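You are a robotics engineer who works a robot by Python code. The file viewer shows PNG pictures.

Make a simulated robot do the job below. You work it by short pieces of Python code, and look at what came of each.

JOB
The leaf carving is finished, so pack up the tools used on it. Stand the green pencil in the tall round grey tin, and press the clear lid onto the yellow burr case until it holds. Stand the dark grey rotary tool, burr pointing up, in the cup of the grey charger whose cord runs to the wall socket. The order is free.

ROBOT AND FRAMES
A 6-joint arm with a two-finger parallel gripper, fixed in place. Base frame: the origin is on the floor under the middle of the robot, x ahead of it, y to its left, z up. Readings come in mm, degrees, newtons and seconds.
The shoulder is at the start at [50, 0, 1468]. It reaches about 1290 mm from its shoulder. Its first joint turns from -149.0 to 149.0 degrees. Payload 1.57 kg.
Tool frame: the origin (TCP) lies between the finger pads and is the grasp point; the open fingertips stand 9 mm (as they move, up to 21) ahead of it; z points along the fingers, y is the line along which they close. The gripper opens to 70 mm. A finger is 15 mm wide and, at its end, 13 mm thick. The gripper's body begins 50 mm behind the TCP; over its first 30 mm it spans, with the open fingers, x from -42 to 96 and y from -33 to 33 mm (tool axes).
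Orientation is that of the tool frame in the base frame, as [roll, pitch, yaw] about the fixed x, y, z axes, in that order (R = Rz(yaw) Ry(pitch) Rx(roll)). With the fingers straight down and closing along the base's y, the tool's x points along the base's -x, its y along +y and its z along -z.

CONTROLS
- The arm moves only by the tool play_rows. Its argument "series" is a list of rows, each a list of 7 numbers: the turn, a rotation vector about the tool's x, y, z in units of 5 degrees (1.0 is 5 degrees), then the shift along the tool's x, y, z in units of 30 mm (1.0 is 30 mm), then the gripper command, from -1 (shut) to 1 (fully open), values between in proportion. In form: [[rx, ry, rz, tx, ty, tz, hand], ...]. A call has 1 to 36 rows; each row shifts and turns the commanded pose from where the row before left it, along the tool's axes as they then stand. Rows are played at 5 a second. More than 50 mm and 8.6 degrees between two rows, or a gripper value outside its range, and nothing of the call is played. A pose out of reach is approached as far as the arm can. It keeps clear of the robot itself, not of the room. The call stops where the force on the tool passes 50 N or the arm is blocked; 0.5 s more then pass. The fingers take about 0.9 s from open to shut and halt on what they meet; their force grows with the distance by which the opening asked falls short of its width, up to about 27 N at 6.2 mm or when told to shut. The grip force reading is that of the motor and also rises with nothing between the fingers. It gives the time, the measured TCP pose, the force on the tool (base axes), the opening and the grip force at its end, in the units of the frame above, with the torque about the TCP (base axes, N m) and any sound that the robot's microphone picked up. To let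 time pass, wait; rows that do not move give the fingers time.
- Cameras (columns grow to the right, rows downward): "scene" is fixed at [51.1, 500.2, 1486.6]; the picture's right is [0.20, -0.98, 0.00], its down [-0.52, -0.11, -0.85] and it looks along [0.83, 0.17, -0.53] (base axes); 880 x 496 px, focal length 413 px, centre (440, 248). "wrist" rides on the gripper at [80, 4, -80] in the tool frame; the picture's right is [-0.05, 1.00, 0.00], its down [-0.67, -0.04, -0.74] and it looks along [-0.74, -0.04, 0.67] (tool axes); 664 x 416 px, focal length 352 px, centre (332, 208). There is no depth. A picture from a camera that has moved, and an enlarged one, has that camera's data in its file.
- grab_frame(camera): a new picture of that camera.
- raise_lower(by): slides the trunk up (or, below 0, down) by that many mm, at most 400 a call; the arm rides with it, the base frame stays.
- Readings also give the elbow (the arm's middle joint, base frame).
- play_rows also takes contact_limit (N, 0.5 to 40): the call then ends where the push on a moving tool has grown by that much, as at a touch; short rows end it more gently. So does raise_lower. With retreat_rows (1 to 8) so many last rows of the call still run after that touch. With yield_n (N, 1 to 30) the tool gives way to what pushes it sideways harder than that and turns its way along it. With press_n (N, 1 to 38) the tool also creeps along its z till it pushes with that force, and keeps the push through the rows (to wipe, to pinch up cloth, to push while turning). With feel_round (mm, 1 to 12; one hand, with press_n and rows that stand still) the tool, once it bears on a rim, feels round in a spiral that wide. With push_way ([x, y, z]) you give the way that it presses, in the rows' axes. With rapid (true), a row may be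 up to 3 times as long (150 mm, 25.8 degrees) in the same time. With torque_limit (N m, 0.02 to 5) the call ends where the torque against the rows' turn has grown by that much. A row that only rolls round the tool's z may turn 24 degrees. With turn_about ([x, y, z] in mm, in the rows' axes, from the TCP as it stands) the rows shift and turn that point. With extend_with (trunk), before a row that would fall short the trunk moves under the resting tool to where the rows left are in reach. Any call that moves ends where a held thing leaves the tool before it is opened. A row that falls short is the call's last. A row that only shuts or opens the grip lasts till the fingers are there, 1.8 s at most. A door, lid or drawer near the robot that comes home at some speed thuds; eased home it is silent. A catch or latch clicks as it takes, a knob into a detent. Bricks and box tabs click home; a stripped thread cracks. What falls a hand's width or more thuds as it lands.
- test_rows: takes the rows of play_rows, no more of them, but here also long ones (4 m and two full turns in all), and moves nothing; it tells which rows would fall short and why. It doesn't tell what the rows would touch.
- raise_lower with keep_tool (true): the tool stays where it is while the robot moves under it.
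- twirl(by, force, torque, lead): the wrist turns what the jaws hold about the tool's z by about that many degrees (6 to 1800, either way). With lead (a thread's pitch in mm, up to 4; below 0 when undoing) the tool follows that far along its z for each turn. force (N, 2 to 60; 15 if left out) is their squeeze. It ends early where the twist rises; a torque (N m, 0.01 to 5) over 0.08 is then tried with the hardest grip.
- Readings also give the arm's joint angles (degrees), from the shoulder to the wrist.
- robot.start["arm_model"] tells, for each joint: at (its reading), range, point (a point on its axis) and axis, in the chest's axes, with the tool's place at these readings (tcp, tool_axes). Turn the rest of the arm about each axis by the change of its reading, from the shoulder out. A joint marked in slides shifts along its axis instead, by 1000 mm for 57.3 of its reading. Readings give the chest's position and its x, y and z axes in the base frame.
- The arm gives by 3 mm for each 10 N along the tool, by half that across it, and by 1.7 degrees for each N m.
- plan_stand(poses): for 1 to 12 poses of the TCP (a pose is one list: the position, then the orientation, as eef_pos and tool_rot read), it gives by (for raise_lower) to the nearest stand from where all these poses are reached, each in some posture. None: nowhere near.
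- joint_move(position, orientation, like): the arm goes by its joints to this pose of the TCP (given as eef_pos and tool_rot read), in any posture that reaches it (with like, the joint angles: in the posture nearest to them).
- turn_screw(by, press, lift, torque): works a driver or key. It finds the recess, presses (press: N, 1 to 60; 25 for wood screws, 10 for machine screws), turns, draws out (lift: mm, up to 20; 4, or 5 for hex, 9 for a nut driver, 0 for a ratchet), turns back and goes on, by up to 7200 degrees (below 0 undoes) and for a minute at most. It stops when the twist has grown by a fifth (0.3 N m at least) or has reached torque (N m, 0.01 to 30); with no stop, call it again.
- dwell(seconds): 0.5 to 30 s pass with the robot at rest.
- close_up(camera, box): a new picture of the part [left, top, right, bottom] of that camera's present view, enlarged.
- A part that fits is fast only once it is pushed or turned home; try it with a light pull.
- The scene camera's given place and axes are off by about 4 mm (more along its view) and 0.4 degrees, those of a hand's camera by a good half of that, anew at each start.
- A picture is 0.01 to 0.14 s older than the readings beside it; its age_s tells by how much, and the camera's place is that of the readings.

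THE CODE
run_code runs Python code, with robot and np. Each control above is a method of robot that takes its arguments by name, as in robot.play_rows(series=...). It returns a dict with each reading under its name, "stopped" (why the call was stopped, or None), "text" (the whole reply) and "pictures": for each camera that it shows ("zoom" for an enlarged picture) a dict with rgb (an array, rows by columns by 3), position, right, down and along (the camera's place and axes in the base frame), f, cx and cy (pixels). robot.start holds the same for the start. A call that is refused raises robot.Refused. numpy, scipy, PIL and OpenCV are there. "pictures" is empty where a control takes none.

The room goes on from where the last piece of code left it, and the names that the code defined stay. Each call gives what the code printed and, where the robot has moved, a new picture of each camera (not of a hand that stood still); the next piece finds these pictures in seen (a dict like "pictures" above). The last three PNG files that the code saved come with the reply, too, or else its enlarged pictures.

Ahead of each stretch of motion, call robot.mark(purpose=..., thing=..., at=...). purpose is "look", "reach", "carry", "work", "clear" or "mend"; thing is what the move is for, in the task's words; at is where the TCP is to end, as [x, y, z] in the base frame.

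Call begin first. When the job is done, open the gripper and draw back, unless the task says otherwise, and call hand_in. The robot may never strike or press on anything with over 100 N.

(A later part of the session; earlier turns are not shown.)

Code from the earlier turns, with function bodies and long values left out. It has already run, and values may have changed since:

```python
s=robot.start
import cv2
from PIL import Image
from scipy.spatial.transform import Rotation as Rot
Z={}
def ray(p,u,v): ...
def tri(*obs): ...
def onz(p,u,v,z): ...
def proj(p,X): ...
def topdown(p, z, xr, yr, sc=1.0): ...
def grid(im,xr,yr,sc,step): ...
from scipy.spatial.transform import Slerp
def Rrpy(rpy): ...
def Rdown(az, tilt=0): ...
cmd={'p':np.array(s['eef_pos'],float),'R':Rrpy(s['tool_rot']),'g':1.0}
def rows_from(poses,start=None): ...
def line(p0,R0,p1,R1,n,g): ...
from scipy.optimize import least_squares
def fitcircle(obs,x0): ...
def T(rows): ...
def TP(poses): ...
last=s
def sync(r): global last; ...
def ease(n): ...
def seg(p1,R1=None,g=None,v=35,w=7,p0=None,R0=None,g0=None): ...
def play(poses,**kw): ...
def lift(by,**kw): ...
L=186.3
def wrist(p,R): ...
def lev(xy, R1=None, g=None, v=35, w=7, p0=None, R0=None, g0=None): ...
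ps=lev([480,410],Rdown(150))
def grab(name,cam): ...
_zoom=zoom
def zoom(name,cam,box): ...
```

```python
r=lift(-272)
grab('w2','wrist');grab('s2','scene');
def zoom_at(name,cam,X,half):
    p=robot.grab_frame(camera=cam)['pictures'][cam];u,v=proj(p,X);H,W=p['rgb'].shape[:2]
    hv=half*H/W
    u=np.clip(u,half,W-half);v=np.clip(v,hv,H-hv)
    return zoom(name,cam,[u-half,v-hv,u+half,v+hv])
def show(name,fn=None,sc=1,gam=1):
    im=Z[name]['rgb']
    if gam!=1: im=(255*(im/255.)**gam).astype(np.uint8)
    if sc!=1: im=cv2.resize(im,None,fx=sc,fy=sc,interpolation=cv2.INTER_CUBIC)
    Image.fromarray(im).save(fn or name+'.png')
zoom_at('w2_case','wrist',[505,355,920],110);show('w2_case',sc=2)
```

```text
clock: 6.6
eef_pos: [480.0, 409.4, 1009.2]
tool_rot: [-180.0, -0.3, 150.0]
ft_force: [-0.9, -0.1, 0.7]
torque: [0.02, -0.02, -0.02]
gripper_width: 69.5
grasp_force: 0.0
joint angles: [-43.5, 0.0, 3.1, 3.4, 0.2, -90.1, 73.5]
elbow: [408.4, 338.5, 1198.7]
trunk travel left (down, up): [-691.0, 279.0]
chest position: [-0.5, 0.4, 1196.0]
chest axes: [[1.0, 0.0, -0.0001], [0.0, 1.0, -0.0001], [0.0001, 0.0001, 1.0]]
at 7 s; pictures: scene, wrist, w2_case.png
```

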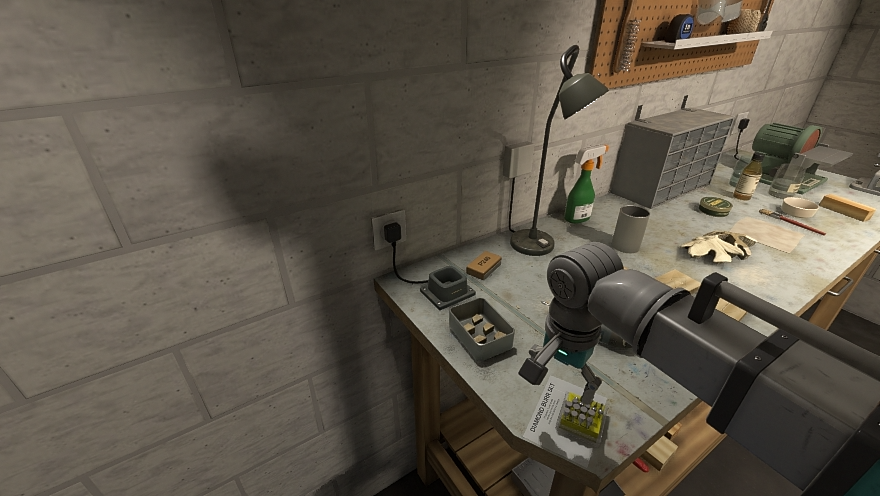

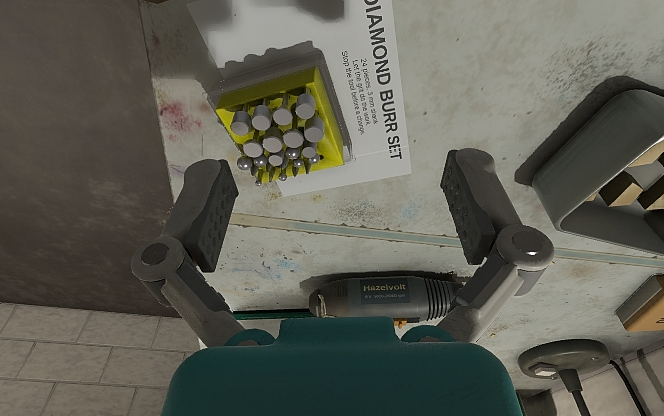

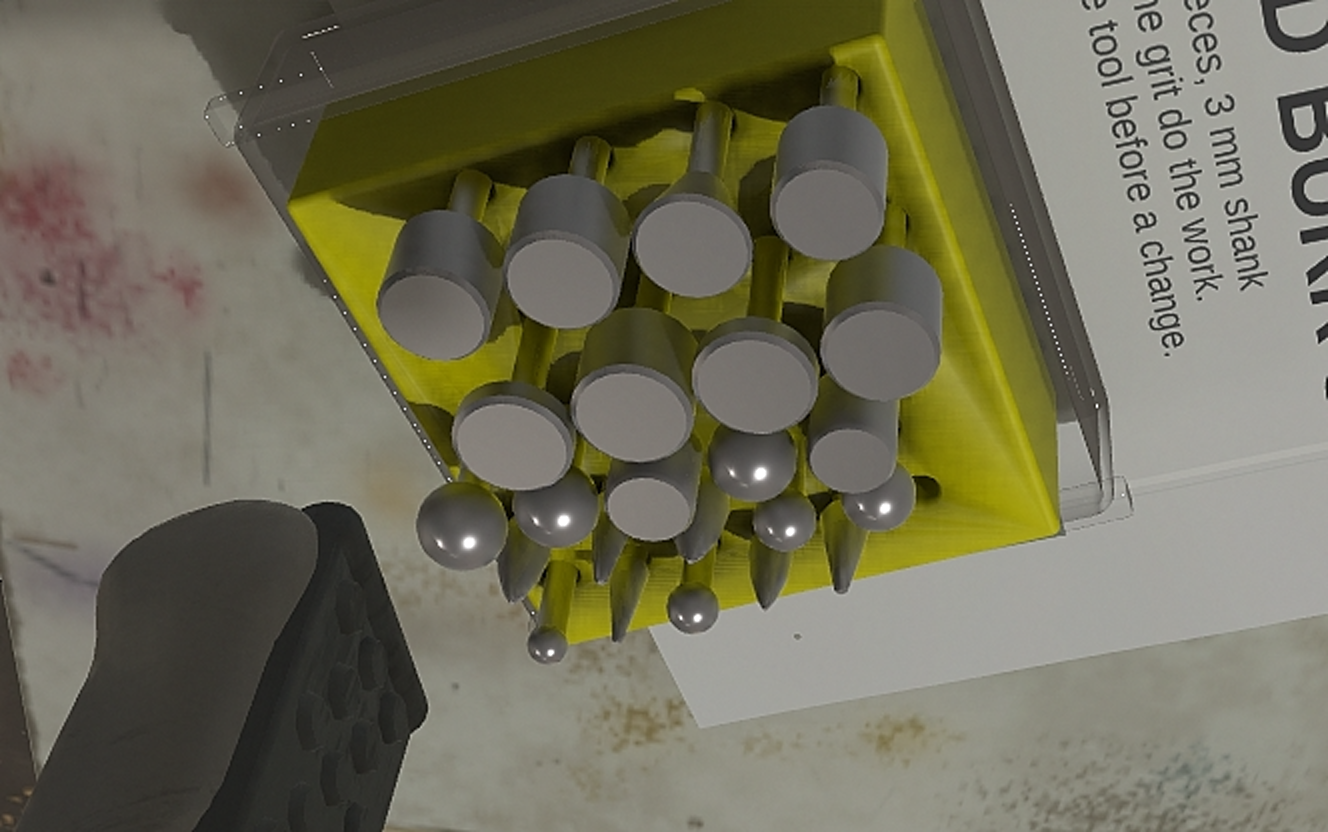

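```python
zoom('w2_case','wrist',[155,35,410,195]);show('w2_case',sc=2,gam=0.7)
zoom('s2_case','scene',[530,385,636,445]);show('s2_case',sc=1.5,gam=0.7)
zoom('w2_caseb','wrist',[195,35,365,141]);show('w2_caseb',sc=2,gam=0.7)
```

```text
at 7 s; pictures: w2_case.png, s2_case.png, w2_caseb.png
```

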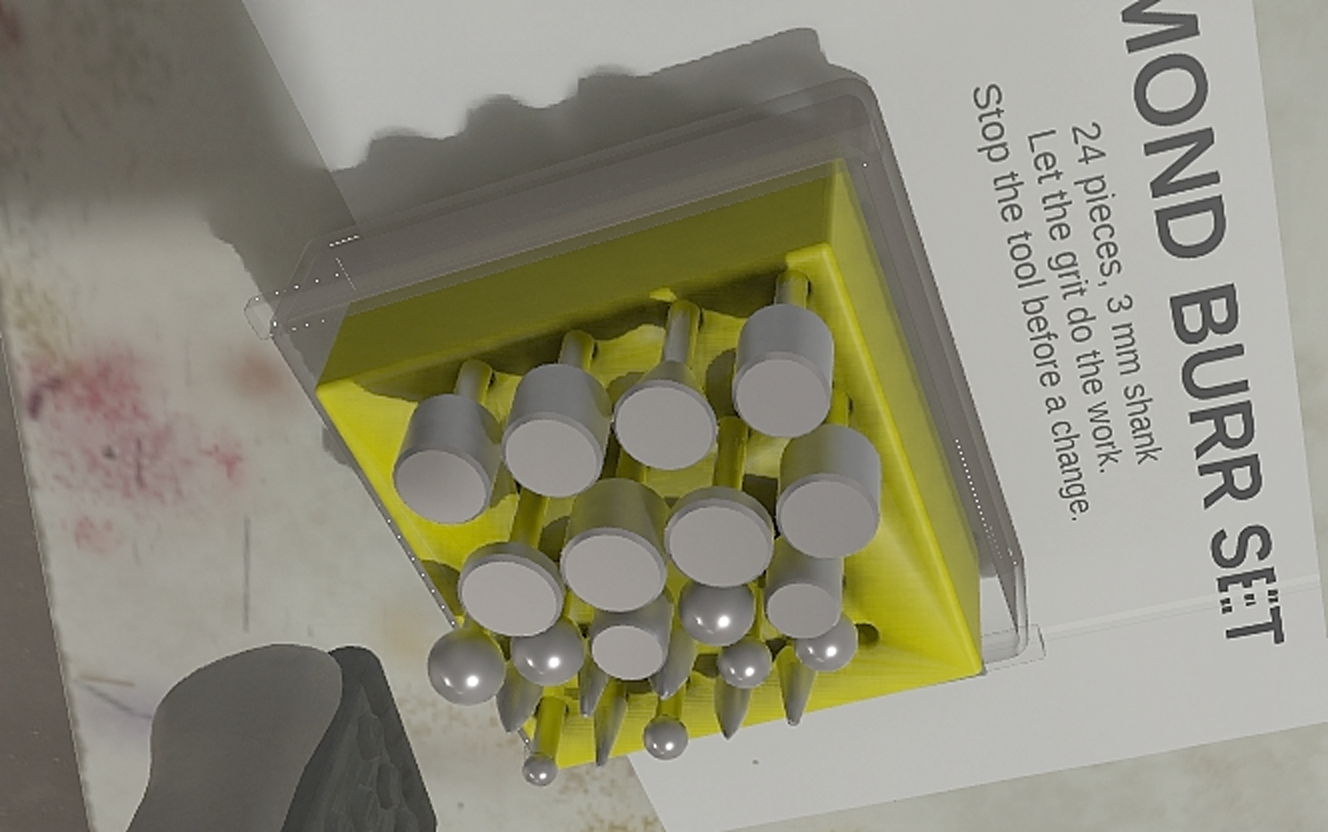

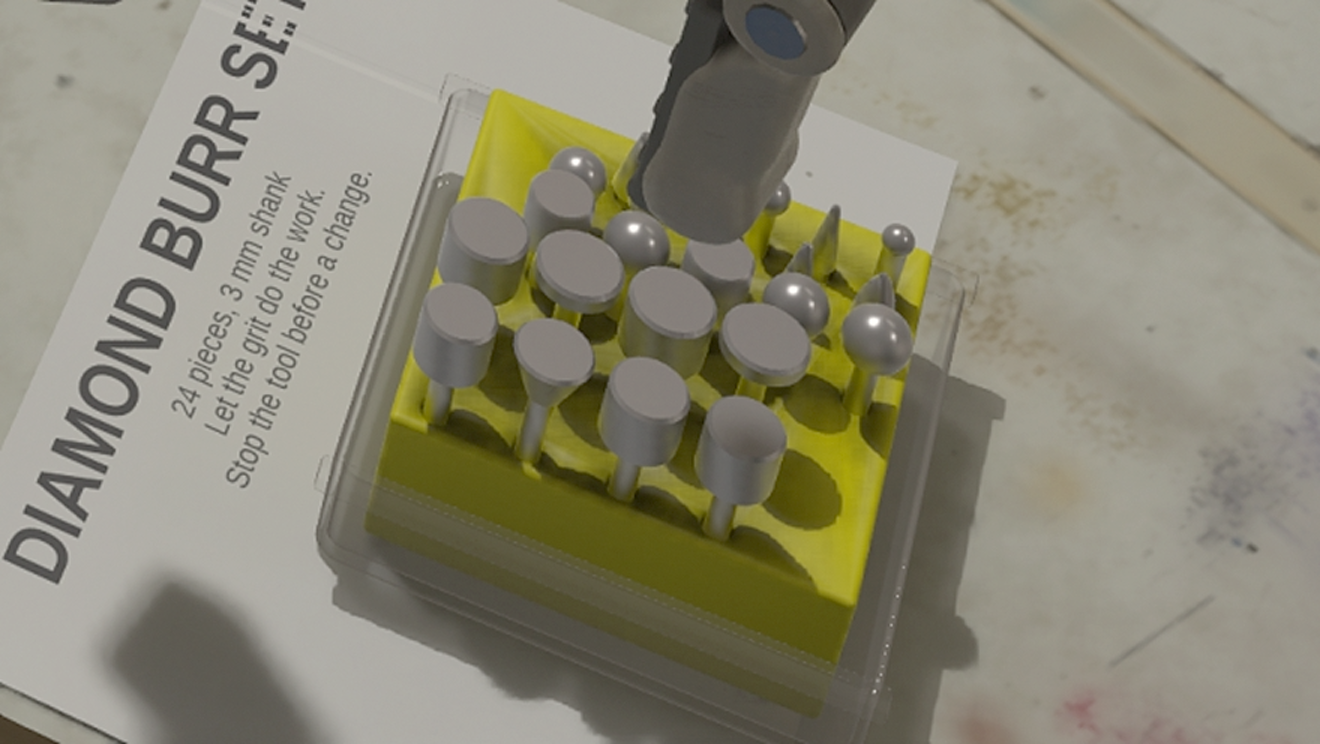

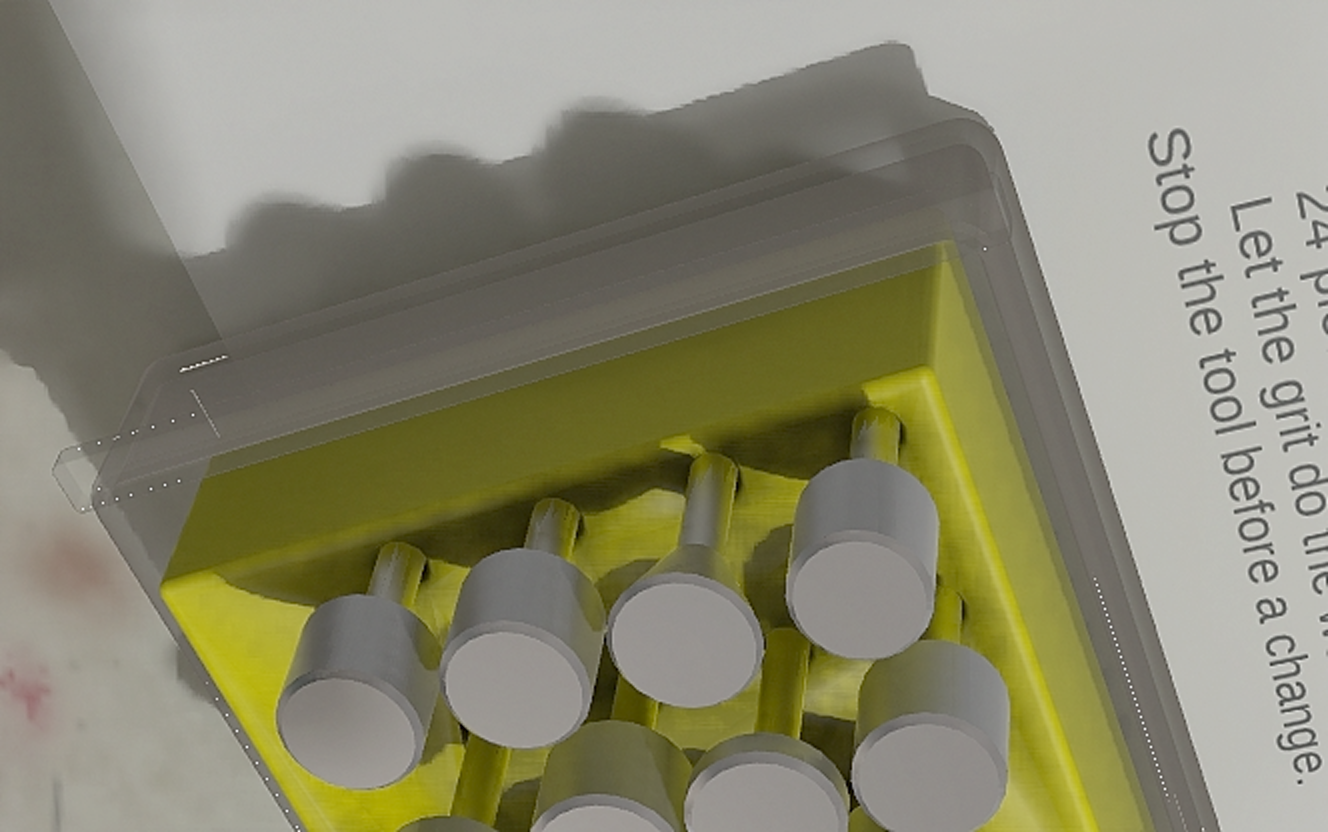

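```python
P={'y_farleft':(('s2_case',493/1.5,88/1.5),('w2_case',984/2,675/2)),
'y_nearleft':(('s2_case',389/1.5,417/1.5),('w2_case',829/2,245/2)),
'y_nearright':(('s2_case',857/1.5,604/1.5),('w2_case',314/2,388/2)),
'ball':(('s2_case',877/1.5,340/1.5),('w2_case',466/2,666/2)),
'ball2':(('s2_case',897/1.5,240/1.5),('w2_case',539/2,769/2)),
'paper2':(('s2_case',958/1.5,162/1.5),('w2',281,196.5)),
'tab_fl':(('s2_case',447/1.5,73/1.5),('w2_case',1045/2,657/2)),
'tab_nr':(('s2_case',887/1.5,720/1.5),('w2_case',245/2,311/2)),
}
for k,v in P.items(): print(k,*tri(*v))
print(onz('s2_case',932/1.5,252/1.5,922))
ps=lev([815,203],Rdown(136));print(TP(ps))
r=play(ps)
grab('w3','wrist');grab('s3','scene');
zoom_at('w3_lid','wrist',[815,203,918],135);show('w3_lid',sc=2,gam=0.8)
```

```text
y_farleft [538.1 380.9 920.9] [1. 1.]
y_nearleft [483.7 396.6 920. ] [0.3 0.3]
y_nearright [466.5 343.  922.5] [0. 0.]
ball [495.7 339.7 935.2] [0.4 0.4]
ball2 [512.4 335.1 934.3] [0.6 0.6]
paper2 [552.1 316.6 904.1] [0.4 0.4]
tab_fl [546.  385.2 912.8] [0.8 0.8]
tab_nr [458.6 338.3 913.2] [0.5 0.5]
[520.9 327.5 922. ]
would fall short: row 14 (row 14: the arm can't take that pose from this posture; short by 10.0 mm and 0.0 degrees; no clear posture reaches the last pose from here; with extend_with the robot looks for a place from which the rows are in reach)
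clock: 9.9
eef_pos: [815.4, 202.0, 1010.2]
tool_rot: [180.0, 0.0, 136.0]
ft_force: [-0.2, 0.2, 0.1]
torque: [0.02, -0.02, 0.0]
gripper_width: 69.5
grasp_force: 0.1
joint angles: [-14.8, 0.0, 8.8, 9.0, 0.0, -90.0, 58.7]
elbow: [718.3, 175.4, 1195.4]
joints allow a turn about the tool's z of: [0.0, 0.0]
trunk travel left (down, up): [-691.0, 279.0]
chest position: [-0.4, 0.4, 1196.5]
chest axes: [[1.0, 0.0, -0.0002], [0.0, 1.0, -0.0001], [0.0002, 0.0001, 1.0]]
at 10 s; pictures: scene, wrist, w3_lid.png
```

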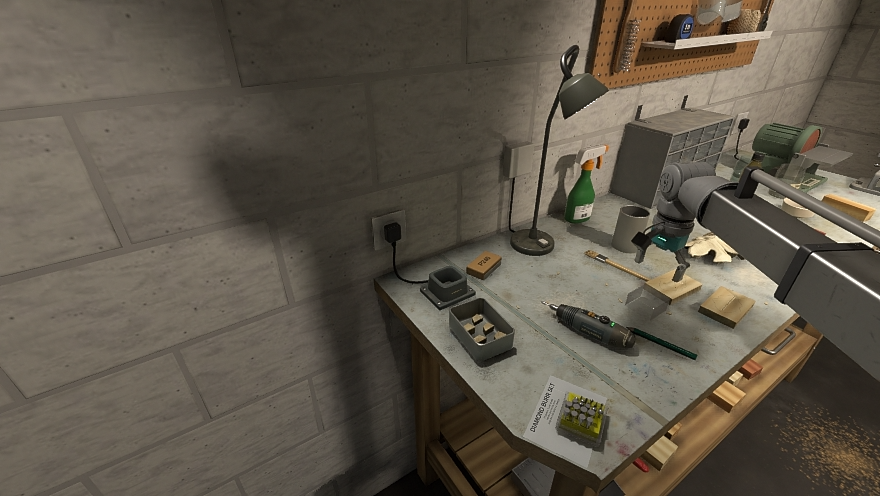

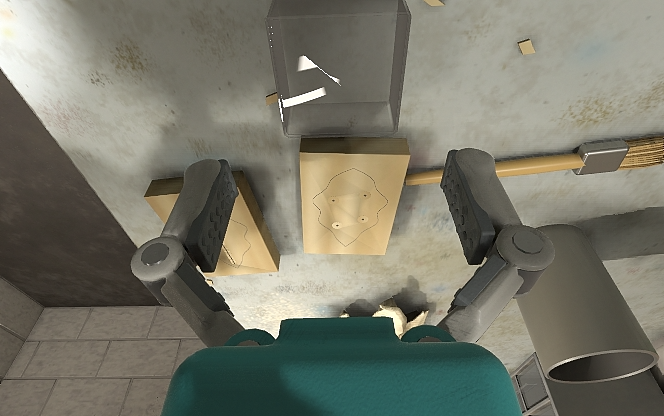

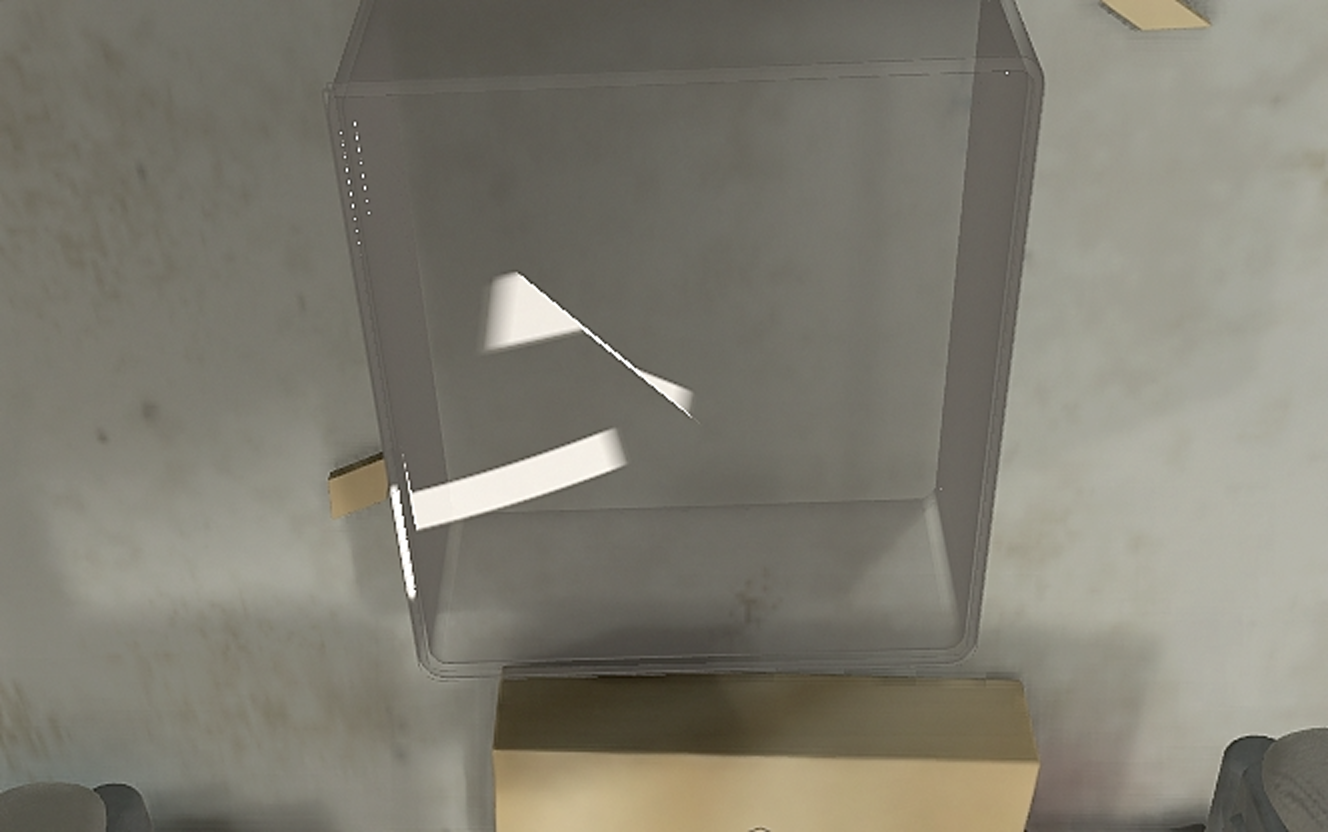

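```python
for i,b in enumerate([[0,0,332,208],[332,0,664,208]]): zoom(f'w3_q{i}','wrist',b)
zoom('w3_fing','wrist',[120,130,570,412])
for i,b in enumerate([[440,250,620,351],[520,330,700,431],[540,240,720,341],[620,280,800,381],[430,310,610,411]]): zoom(f's3_q{i}','scene',b)
def is_w(k): return k[0]=='w'
fingermask=np.full((416,664),255,np.uint8)
cv2.fillPoly(fingermask,[np.array([(120,250),(180,150),(245,150),(240,300),(440,300),(435,140),(500,140),(565,245),(530,416),(150,416)])],0)
XR=(400,1150);YR=(-50,800);SC=2
def rect(k):
    p=Z[k];xs=np.arange(XR[1],XR[0],-1/SC); ys=np.arange(YR[1],YR[0],-1/SC)
    X,Y=np.meshgrid(xs,ys,indexing='ij');W=np.stack([X,Y,np.full_like(X,901)],-1)
    uv=proj(p,W).astype(np.float32);H,Wd=p['rgb'].shape[:2]
    dep=(W-p['position'])@p['along']
    m=(uv[...,0]>1)&(uv[...,0]<Wd-1)&(uv[...,1]>1)&(uv[...,1]<H-1)&(dep>30)&(p['f']/np.maximum(dep,1)>0.6)
    if is_w(k):
        u0=((uv[...,0]-p['cx'])/p['f']*351.9+332).astype(np.float32);v0=((uv[...,1]-p['cy'])/p['f']*351.9+208).astype(np.float32)
        m&=cv2.remap(fingermask,u0,v0,cv2.INTER_NEAREST)>0
    g=cv2.cvtColor(p['rgb'],cv2.COLOR_RGB2GRAY).astype(np.float32)
    im=cv2.remap(cv2.GaussianBlur(g,(0,0),0.8),uv[...,0]-.5,uv[...,1]-.5,cv2.INTER_LINEAR)
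    im=np.log(im+10);im=cv2.GaussianBlur(im,(0,0),1.5)-cv2.GaussianBlur(im,(0,0),6)
    return im,m
RC={}
def matches(a,b,h=24,sr=18,thr=0.72):
    for k in (a,b):
        if k not in RC: RC[k]=rect(k)
    (A,ma),(B,mb)=RC[a],RC[b];out=[]
    for i in range(h+sr,A.shape[0]-h-sr,30):
        for j in range(h+sr,A.shape[1]-h-sr,30):
            if not(ma[i,j] and mb[i,j]):continue
            if not(ma[i-h-8:i+h+9,j-h-8:j+h+9].all() and mb[i-h-8:i+h+9,j-h-8:j+h+9].all()):continue
            t=A[i-h:i+h+1,j-h:j+h+1]
            if t.std()<0.004 or t.std()>0.09: continue
            gy,gx=np.gradient(t);ev=np.linalg.eigvalsh([[np.sum(gx*gx),np.sum(gx*gy)],[np.sum(gx*gy),np.sum(gy*gy)]])
            if ev[0]/ev[1]<0.3: continue
            c=cv2.matchTemplate(B[i-h-sr:i+h+sr+1,j-h-sr:j+h+sr+1],t,cv2.TM_CCOEFF_NORMED)
            y,x=np.unravel_index(c.argmax(),c.shape)
            if c[y,x]<thr or min(x,y)<1 or max(x,y)>2*sr-1: continue
            dx=0.5*(c[y,x-1]-c[y,x+1])/(c[y,x-1]-2*c[y,x]+c[y,x+1]);dy=0.5*(c[y-1,x]-c[y+1,x])/(c[y-1,x]-2*c[y,x]+c[y+1,x])
            Xa=[XR[1]-i/SC,YR[1]-j/SC,901];Xb=[XR[1]-(i+y+dy-sr)/SC,YR[1]-(j+x+dx-sr)/SC,901]
            out.append((proj(a,Xa),proj(b,Xb)))
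    return np.array(out)
keys=['s_case','s_tool','s_chg']+[f's3_q{i}' for i in range(5)]+['w0','w_case','w_tool','w_chg','w1','w1_tool','w1_tin','w2','w2_case','w3_q0','w3_q1']
M={}
def addmatches(keys):
  for i,a in enumerate(keys):
    for b in keys[i+1:]:
        if (a,b) in M or np.linalg.norm(Z[a]['position']-Z[b]['position'])<5: continue
        M[a,b]=matches(a,b)
addmatches(keys)
print({k:len(v) for k,v in M.items() if len(v)})
```

```text
{('s_case', 'w0'): 120, ('s_case', 'w_case'): 30, ('s_case', 'w_tool'): 7, ('s_case', 'w1'): 85, ('s_case', 'w1_tool'): 26, ('s_case', 'w2'): 62, ('s_case', 'w2_case'): 1, ('s_tool', 'w0'): 66, ('s_tool', 'w_case'): 4, ('s_tool', 'w_tool'): 92, ('s_tool', 'w_chg'): 2, ('s_tool', 'w1'): 67, ('s_tool', 'w1_tool'): 84, ('s_tool', 'w1_tin'): 32, ('s_tool', 'w2'): 30, ('s_tool', 'w3_q0'): 14, ('s_tool', 'w3_q1'): 19, ('s_chg', 'w0'): 40, ('s_chg', 'w_tool'): 6, ('s_chg', 'w_chg'): 48, ('s_chg', 'w1'): 42, ('s_chg', 'w1_tool'): 8, ('s_chg', 'w2'): 25, ('s3_q0', 'w0'): 8, ('s3_q0', 'w_tool'): 7, ('s3_q0', 'w_chg'): 23, ('s3_q0', 'w1'): 22, ('s3_q0', 'w1_tool'): 15, ('s3_q0', 'w2'): 22, ('s3_q0', 'w3_q1'): 10, ('s3_q1', 'w0'): 104, ('s3_q1', 'w_case'): 29, ('s3_q1', 'w_tool'): 14, ('s3_q1', 'w1'): 96, ('s3_q1', 'w1_tool'): 30, ('s3_q1', 'w2'): 47, ('s3_q1', 'w2_case'): 1, ('s3_q2', 'w_tool'): 40, ('s3_q2', 'w1_tool'): 45, ('s3_q2', 'w1_tin'): 16, ('s3_q2', 'w3_q0'): 11, ('s3_q2', 'w3_q1'): 17, ('s3_q3', 'w0'): 22, ('s3_q3', 'w_tool'): 58, ('s3_q3', 'w1'): 14, ('s3_q3', 'w1_tool'): 49, ('s3_q3', 'w1_tin'): 15, ('s3_q3', 'w2'): 7, ('s3_q3', 'w3_q0'): 32, ('s3_q3', 'w3_q1'): 1, ('s3_q4', 'w0'): 83, ('s3_q4', 'w_case'): 21, ('s3_q4', 'w_tool'): 9, ('s3_q4', 'w_chg'): 1, ('s3_q4', 'w1'): 49, ('s3_q4', 'w1_tool'): 4, ('s3_q4', 'w2'): 37, ('w0',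 'w1'): 131, ('w0', 'w1_tool'): 24, ('w0', 'w2'): 77, ('w0', 'w2_case'): 1, ('w_case', 'w1'): 23, ('w_case', 'w2'): 17, ('w_case', 'w2_case'): 1, ('w_tool', 'w1'): 12, ('w_tool', 'w1_tool'): 55, ('w_tool', 'w1_tin'): 47, ('w_tool', 'w2'): 6, ('w_tool', 'w3_q0'): 15, ('w_chg', 'w1'): 16, ('w_chg', 'w2'): 25, ('w1', 'w2'): 49, ('w1', 'w2_case'): 1, ('w1_tool', 'w2'): 16, ('w1_tool', 'w3_q0'): 12, ('w1_tin', 'w3_q0'): 6, ('w1_tin', 'w3_q1'): 22}
at 10 s; pictures: 101_zoom.png, 102_zoom.png, 103_zoom.png
```

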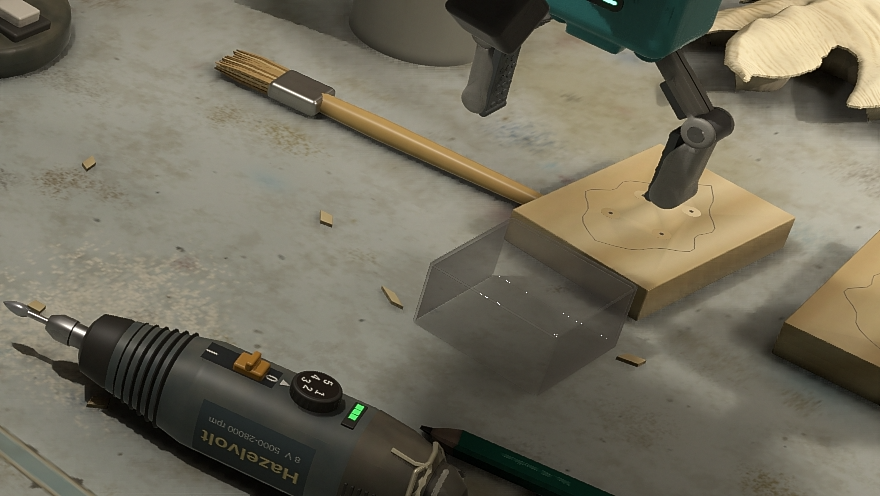

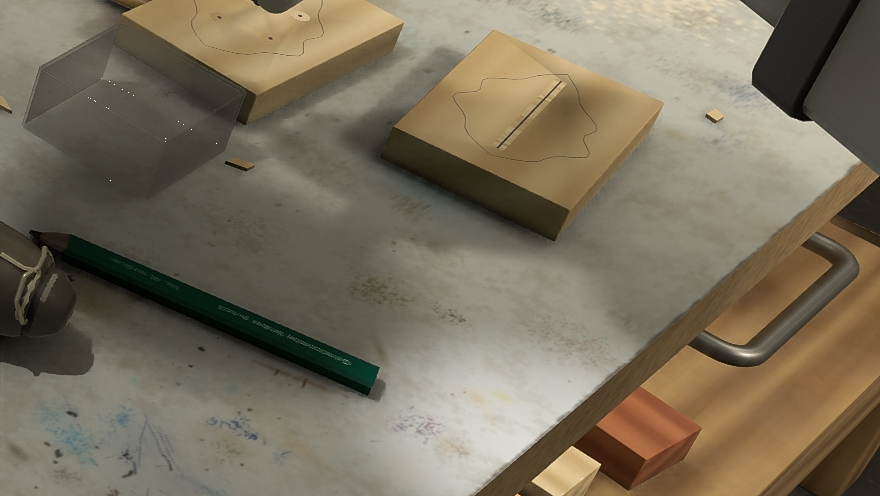

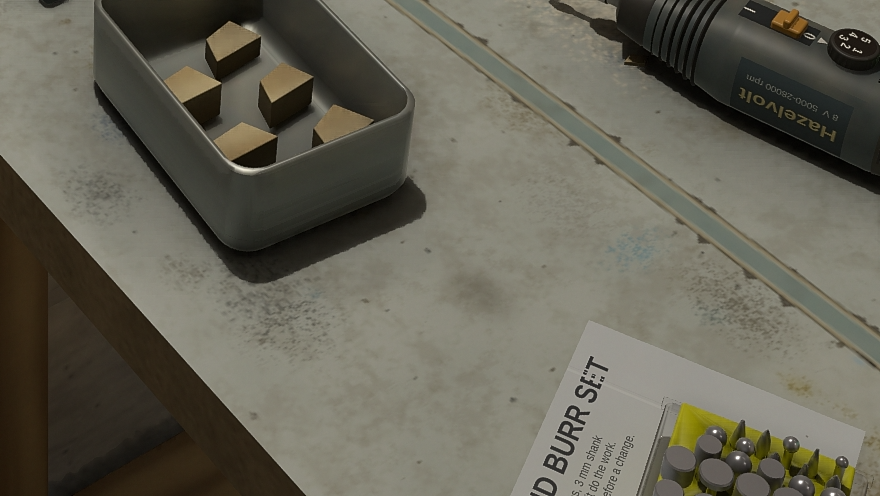

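```python
def station(k):
    if not is_w(k): return 's'
    h=k.split('_')[0]
    return 'w0' if h=='w' else h
def corrected(k,c6,e6=None):
    p=dict(Z[k]);A=np.c_[p['right'],p['down'],p['along']]
    U,_,Vt=np.linalg.svd(A);A=U@Vt
    pos=p['position']+A@c6[:3];A=A@Rot.from_rotvec(c6[3:],degrees=True).as_matrix()
    if e6 is not None:
        E=Rot.from_rotvec(e6[3:],degrees=True).as_matrix();t=p['tcp'][0]
        pos=t+E@(pos-t)+e6[:3];A=E@A
    p['position']=pos;p['right'],p['down'],p['along']=A.T
    return p
def onzv(p,uv,z):
    d=p['along']+((uv[:,0]-p['cx'])/p['f'])[:,None]*p['right']+((uv[:,1]-p['cy'])/p['f'])[:,None]*p['down']
    return p['position']+d*((z-p['position'][2])/d[:,2])[:,None]
def solve():
    global CAL,STN,ZT
    STN=sorted({station(k) for ab,m in M.items() if len(m) for k in ab}-{'s'})
    def cam(k,x):
        if not is_w(k): return corrected(k,x[:6])
        i=STN.index(station(k));return corrected(k,x[6:12],x[13+6*i:19+6*i])
    def f(x,raw=False):
        out=[]
        for (a,b),m in M.items():
            if len(m)==0: continue
            out.append((onzv(cam(a,x),m[:,0],x[12])-onzv(cam(b,x),m[:,1],x[12]))[:,:2])
        e=np.concatenate(out)
        if raw: return e
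        n=np.linalg.norm(e,axis=1,keepdims=True)+1e-9
        e=e/n*np.sqrt(np.log1p((n/0.3)**2))*0.5
        pri=np.r_[x[:3]/4,x[3:6]/0.4,x[6:9]/2,x[9:12]/0.22,(x[13:].reshape(-1,6)/[.3,.3,.3,.04,.04,.04]).ravel()]
        return np.r_[e.ravel(),pri]
    x0=np.zeros(13+6*len(STN));x0[12]=901
    if 'CAL' in globals(): x0[:13]=CAL[:13]
    r=least_squares(f,x0);CAL=r.x;ZT=CAL[12]
    sd=np.sqrt(np.diag(np.linalg.inv(r.jac.T@r.jac)))
    with np.printoptions(precision=2):
        print('scene',CAL[:6],sd[:6]);print('wrist',CAL[6:12],sd[6:12]);print('z',ZT,sd[12]);print(STN);print(CAL[13:].reshape(-1,6))
        print('med',np.median(np.linalg.norm(f(CAL,True),axis=1)))
def C(k,st=True):
    if not is_w(k): return corrected(k,CAL[:6])
    if st and station(k) in STN:
        i=STN.index(station(k));return corrected(k,CAL[6:12],CAL[13+6*i:19+6*i])
    return corrected(k,CAL[6:12])
solve()
show('w3_fing',sc=2,gam=0.7)
```

```text
scene [ 0.11  0.16 -0.6   0.27  0.31  0.21] [0.8  1.58 1.13 0.03 0.06 0.04]
wrist [-0.95  1.87  2.14  0.17 -0.12  0.03] [0.79 1.43 1.36 0.04 0.05 0.05]
z 898.1773003378805 1.8284939958828468
['w0', 'w1', 'w2', 'w3']
[[ 0.    0.14 -0.01  0.08 -0.04  0.04]
 [-0.51  0.41  0.12 -0.    0.05 -0.03]
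 [ 0.62 -0.7  -0.35 -0.03  0.01 -0.04]
 [-0.12  0.15  0.24 -0.02  0.02  0.03]]
med 0.1276212926752887
at 10 s; pictures: w3_fing.png
```

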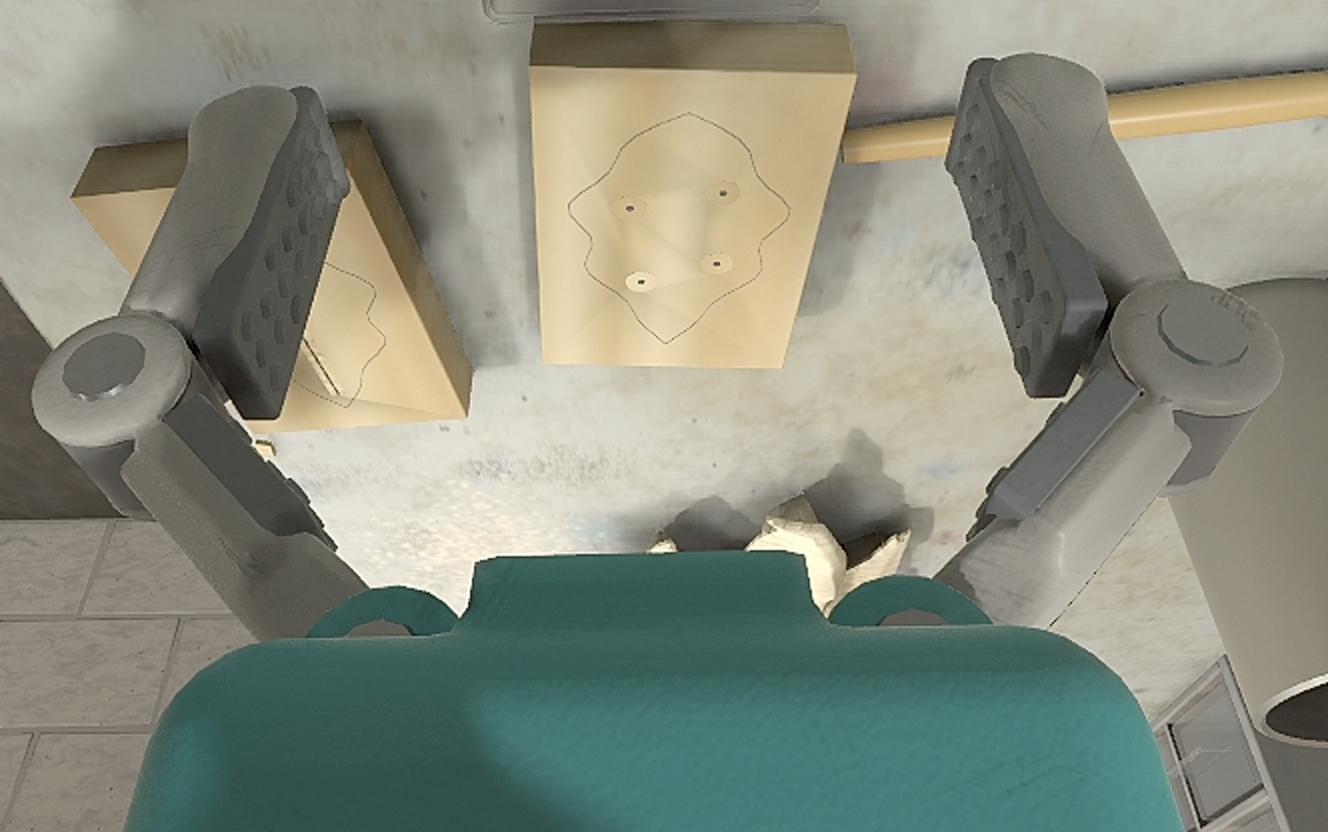

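```python
def in_tool(k,c6):
    p=corrected(k,c6);t,R=p['tcp'];q=dict(p)
    q['position']=R.inv().apply(p['position']-t)
    for a in ('right','down','along'): q[a]=R.inv().apply(p[a])
    return q
pairs={'tip far':((349,190),(945,163)),'tip near':((314,91),(970,63)),'base far':((278,418),(1029,396))}
for c6 in (np.zeros(6),CAL[6:12]):
    q=in_tool('w3_fing',c6);print('cam',q['position'])
    for n,(a,b) in pairs.items():
        o,da=ray(q,a[0]/2,a[1]/2);_,db=ray(q,b[0]/2,b[1]/2)
        t=np.linalg.lstsq(np.c_[-da,db],[0,69.5,0],rcond=None)[0]
        print(n,o+da*t[0],o+db*t[1])
def triC(*obs): return tri(*[(C(k),u,v) for k,u,v in obs])
PL={'near-left':(('s_lid',259,236),('w_lid',439,247),('w3_lid',1045/2,66/2)),
'near-right':(('w_lid',226,156),('w3_lid',323/2,88/2)),
'far-left':(('s_lid',392,164),('w_lid',377,340),('w3_lid',976/2,665/2)),
'far-right':(('w_lid',168,256),('w3_lid',422/2,683/2))}
for k,v in PL.items(): print(k,*triC(*v))
for z in (930,932,934):
    c=np.array([onz(C('w3_lid'),u/2,v/2,z) for u,v in [(1045,66),(323,88),(422,683),(976,665)]])
    e=np.roll(c,-1,0)-c
    print(z,c.mean(0),np.linalg.norm(e,axis=1),np.degrees(np.arctan2(e[:,1],e[:,0])))
for k,v in P.items(): print(k,*triC(*v))
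```

```text
cam [ 78.8   3.6 -78.4]
tip far [ -7.2 -33.7   6.8] [-6.9 35.8  7.2]
tip near [  7.8 -33.7   7. ] [ 7.9 35.8  7.1]
base far [ -3.6 -33.5 -26.4] [ -3.6  36.  -26.5]
cam [ 76.    2.5 -78.4]
tip far [ -9.7 -35.    7.1] [-9.4 34.5  7.4]
tip near [  5.3 -35.    7.3] [ 5.3 34.5  7.3]
base far [ -6.2 -34.8 -26.2] [ -6.3  34.7 -26.2]
near-left [823.5 239.1 930.8] [0.4 0.3 0.1]
near-right [779.7 197.  932.1] [0.3 0.3]
far-left [869.3 195.1 927.4] [0.7 0.2 0.5]
far-right [824.6 151.3 928.8] [0.5 0.5]
930 [823.8 195.6 930. ] [61.6 62.5 62.  61.8] [-135.5  -45.1   45.2  135.3]
932 [823.  196.3 932. ] [60.8 61.7 61.2 61. ] [-135.5  -45.1   45.2  135.3]
934 [822.2 197.1 934. ] [60.  61.  60.5 60.3] [-135.5  -45.1   45.2  135.3]
y_farleft [538.6 378.5 923. ] [0.2 0.2]
y_nearleft [484.  394.6 923.3] [0.1 0.1]
y_nearright [468.  340.8 923.5] [0.3 0.3]
ball [497.3 337.1 935.8] [0. 0.]
ball2 [514.1 332.3 934.6] [0. 0.]
paper2 [554.1 313.3 903.9] [0.4 0.4]
tab_fl [545.8 383.  915.8] [0. 0.]
tab_nr [460.1 336.1 914.3] [0.2 0.2]
at 10 s; pictures: none, as the robot has not moved
```

```python
g=robot.grab_frame(camera='wrist');print(g['text'],g.keys())
for k in ('w0','w1','w1_tool','w2','w2_case','w3','w3_lid','w3_fing'):
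    q=in_tool(k,np.zeros(6))
    with np.printoptions(precision=4): print(k,Z[k]['position'],q['position'],q['right'],q['along'])
r=robot.dwell(seconds=0.5);print(r['text'])
print(robot.grab_frame(camera='wrist')['pictures']['wrist']['position'])
```

```text
taken dict_keys(['stopped', 'text', 'taken', 'pictures'])
w0 [ 367.   630.3 1362.2] [ 80.0925   4.3398 -80.6   ] [-0.0571  0.9984  0.0017] [-0.7428 -0.0436  0.6681]
w1 [ 413.9  452.2 1362.2] [ 79.358    3.7293 -79.4856] [-0.0537  0.9986 -0.0014] [-0.7438 -0.0391  0.6672]
w1_tool [ 413.9  452.2 1362.2] [ 79.358    3.7293 -79.4856] [-0.0537  0.9986 -0.0014] [-0.7438 -0.0391  0.6672]
w2 [ 412.5  453.6 1089.8] [ 80.9776   4.5283 -80.1771] [-0.053   0.9986 -0.0005] [-0.7441 -0.0392  0.6669]
w2_case [ 412.5  453.6 1089.8] [ 80.9776   4.5283 -80.1771] [-0.053   0.9986 -0.0005] [-0.7441 -0.0392  0.6669]
w3 [ 761.2  259.3 1088.6] [ 78.7921   3.5677 -78.4   ] [-0.0536  0.9986 -0.0005] [-0.7433 -0.0396  0.6678]
w3_lid [ 761.2  259.3 1088.6] [ 78.7921   3.5677 -78.4   ] [-0.0536  0.9986 -0.0005] [-0.7433 -0.0396  0.6678]
w3_fing [ 761.2  259.3 1088.6] [ 78.7921   3.5677 -78.4   ] [-0.0536  0.9986 -0.0005] [-0.7433 -0.0396  0.6678]
clock: 10.4
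eef_pos: [815.3, 202.1, 1010.2]
tool_rot: [180.0, 0.0, 136.0]
ft_force: [-0.4, -0.5, 1.0]
mean force: [-0.1, -0.44, -0.14]
torque: [0.02, 0.0, 0.0]
gripper_width: 69.5
grasp_force: 0.1
joint angles: [-14.8, 0.0, 8.8, 9.0, 0.0, -90.0, 58.8]
elbow: [718.3, 175.4, 1195.4]
trunk travel left (down, up): [-691.0, 279.0]
chest position: [-0.4, 0.3, 1196.5]
chest axes: [[1.0, 0.0, -0.0001], [0.0, 1.0, 0.0], [0.0001, 0.0, 1.0]]
[ 761.1  259.3 1088.6]
at 10 s; pictures: scene, wrist
```

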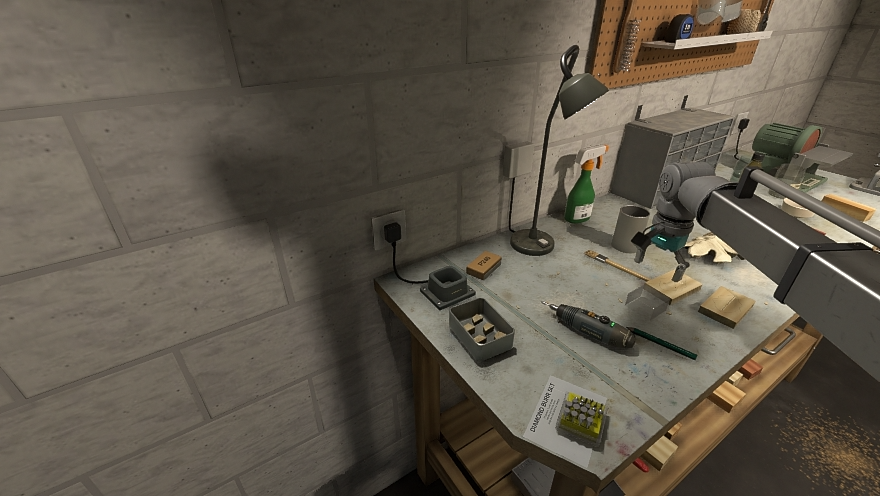

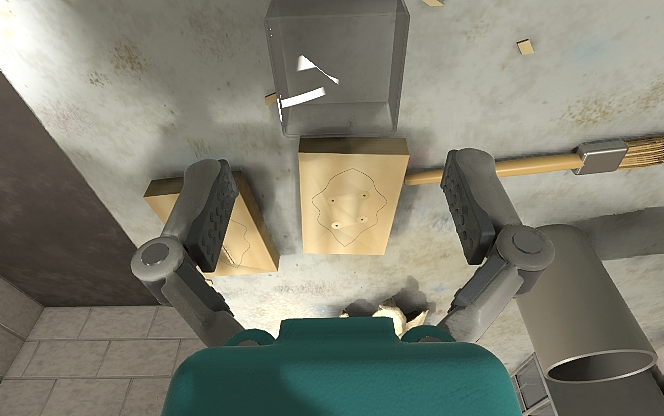

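```python
def solve():
    global CAL,STN,ZT
    STN=sorted({station(k) for ab,m in M.items() if len(m) for k in ab}-{'s'})
    def cam(k,x):
        if not is_w(k): return corrected(k,x[:6])
        i=STN.index(station(k));return corrected(k,x[6:12],x[13+6*i:19+6*i])
    ks={k for ab,m in M.items() if len(m) for k in ab}
    def f(x,raw=False):
        out=[];cc={k:cam(k,x) for k in ks}
        for (a,b),m in M.items():
            if len(m)==0: continue
            out.append((onzv(cc[a],m[:,0],x[12])-onzv(cc[b],m[:,1],x[12]))[:,:2])
        e=np.concatenate(out)
        if raw: return e
        n=np.linalg.norm(e,axis=1,keepdims=True)+1e-9
        e=e/n*np.sqrt(np.log1p((n/0.3)**2))*0.7
        pri=np.r_[x[:3]/4,x[3:6]/0.4,(x[6:9]-[-1.2,-0.3,2.6])/[.4,.6,.7],x[9:12]/0.22,(x[13:].reshape(-1,6)/[.5,.5,.5,.06,.06,.06]).ravel()]
        return np.r_[e.ravel(),pri]
    x0=np.zeros(13+6*len(STN));x0[:13]=CAL[:13]
    r=least_squares(f,x0);CAL=r.x;ZT=CAL[12]
    sd=np.sqrt(np.diag(np.linalg.inv(r.jac.T@r.jac)))
    with np.printoptions(precision=2):
        print('scene',CAL[:6],sd[:6]);print('wrist',CAL[6:12],sd[6:12]);print('z',ZT,sd[12]);print(STN);print(CAL[13:].reshape(-1,6))
        print('med',np.median(np.linalg.norm(f(CAL,True),axis=1)))
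solve()
for k,v in PL.items(): print(k,*triC(*v))
for z in (930,932,934):
    c=np.array([onz(C('w3_lid'),u/2,v/2,z) for u,v in [(1045,66),(323,88),(422,683),(976,665)]])
    e=np.roll(c,-1,0)-c
    print(z,c.mean(0),np.linalg.norm(e,axis=1),np.degrees(np.arctan2(e[:,1],e[:,0])))
print('bottom inner',onz(C('w3_lid'),936/2,497/2,ZT),onz(C('w3_lid'),448/2,513/2,ZT))
print([onz(C('s_lid'),*uv,ZT) for uv in [(231,334),(442,460),(573,376)]])
for k,v in P.items(): print(k,*triC(*v))
```

```text
scene [-0.15  2.33  0.06  0.29  0.3   0.18] [0.68 0.67 0.78 0.02 0.07 0.04]
wrist [-1.15 -0.16  2.71  0.13 -0.1  -0.  ] [0.38 0.57 0.65 0.04 0.06 0.06]
z 896.6998210300656 0.7927532197061863
['w0', 'w1', 'w2', 'w3']
[[-0.14  0.26 -0.2   0.09 -0.03  0.05]
 [-0.52  0.44  0.04  0.    0.05 -0.04]
 [ 0.81 -0.87 -0.32 -0.02  0.01 -0.04]
 [-0.13  0.18  0.52 -0.03  0.03  0.02]]
med 0.12264071416375391
near-left [822.6 239.6 929.3] [0.4 0.3 0.1]
near-right [779.  197.5 930.6] [0.3 0.3]
far-left [868.5 195.7 925.9] [0.6 0.2 0.5]
far-right [823.9 151.8 927.3] [0.4 0.4]
930 [822.4 196.7 930. ] [61.  61.9 61.4 61.2] [-135.5  -45.1   45.2  135.3]
932 [821.7 197.4 932. ] [60.2 61.2 60.6 60.4] [-135.5  -45.1   45.2  135.3]
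934 [820.9 198.2 934. ] [59.4 60.4 59.9 59.7] [-135.5  -45.1   45.2  135.3]
bottom inner [864.8 196.6 896.7] [822.2 154.  896.7]
[array([822.5, 238.9, 896.7]), array([780.7, 195. , 896.7]), array([822.1, 153.8, 896.7])]
y_farleft [537.8 378.7 921.4] [0.2 0.2]
y_nearleft [483.3 394.8 921.6] [0.1 0.1]
y_nearright [467.4 341.  921.9] [0.3 0.3]
ball [496.6 337.3 934.2] [0. 0.]
ball2 [513.4 332.6 933. ] [0. 0.]
paper2 [553.4 313.6 902.4] [0.4 0.4]
tab_fl [545.1 383.2 914.3] [0. 0.]
tab_nr [459.5 336.3 912.6] [0.3 0.3]
at 10 s; pictures: none, as the robot has not moved
```

```python
robot.mark(purpose='reach',thing='clear lid',at=[822.3,196.6,922])
r=play(lev([822.3,196.6],Rdown(135)))
r=lift(922-1009.5)
grab('w4','wrist');grab('s4','scene');
zoom('w4_lid','wrist',[130,30,550,293]);show('w4_lid',sc=2,gam=0.7)
```

```text
clock: 11.1
eef_pos: [821.9, 197.5, 1011.2]
tool_rot: [179.8, 0.2, 134.6]
ft_force: [0.0, 0.2, -0.2]
torque: [0.01, -0.02, 0.01]
gripper_width: 69.5
grasp_force: 0.1
joint angles: [-14.3, 0.0, 8.9, 9.2, -0.1, -89.7, 59.6]
elbow: [724.1, 172.7, 1196.7]
joints allow a turn about the tool's z of: [0.0, 0.0]
trunk travel left (down, up): [-691.0, 279.0]
chest position: [-0.6, 0.4, 1196.5]
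chest axes: [[1.0, 0.0, 0.0], [0.0, 1.0, -0.0001], [0.0, 0.0001, 1.0]]
clock: 12.6
eef_pos: [820.5, 196.2, 921.9]
tool_rot: [179.8, 0.2, 134.6]
ft_force: [0.1, -0.4, 0.6]
torque: [-0.02, -0.02, 0.02]
gripper_width: 69.5
grasp_force: 0.1
joint angles: [-14.3, 0.0, 8.9, 9.1, -0.1, -89.7, 59.6]
elbow: [721.7, 172.4, 1107.7]
trunk travel left (down, up): [-604.0, 366.0]
chest position: [1.0, 0.5, 1109.1]
chest axes: [[1.0, 0.0, -0.0001], [0.0, 1.0, 0.0], [0.0001, 0.0, 1.0]]
at 13 s; pictures: scene, wrist, w4_lid.png
```

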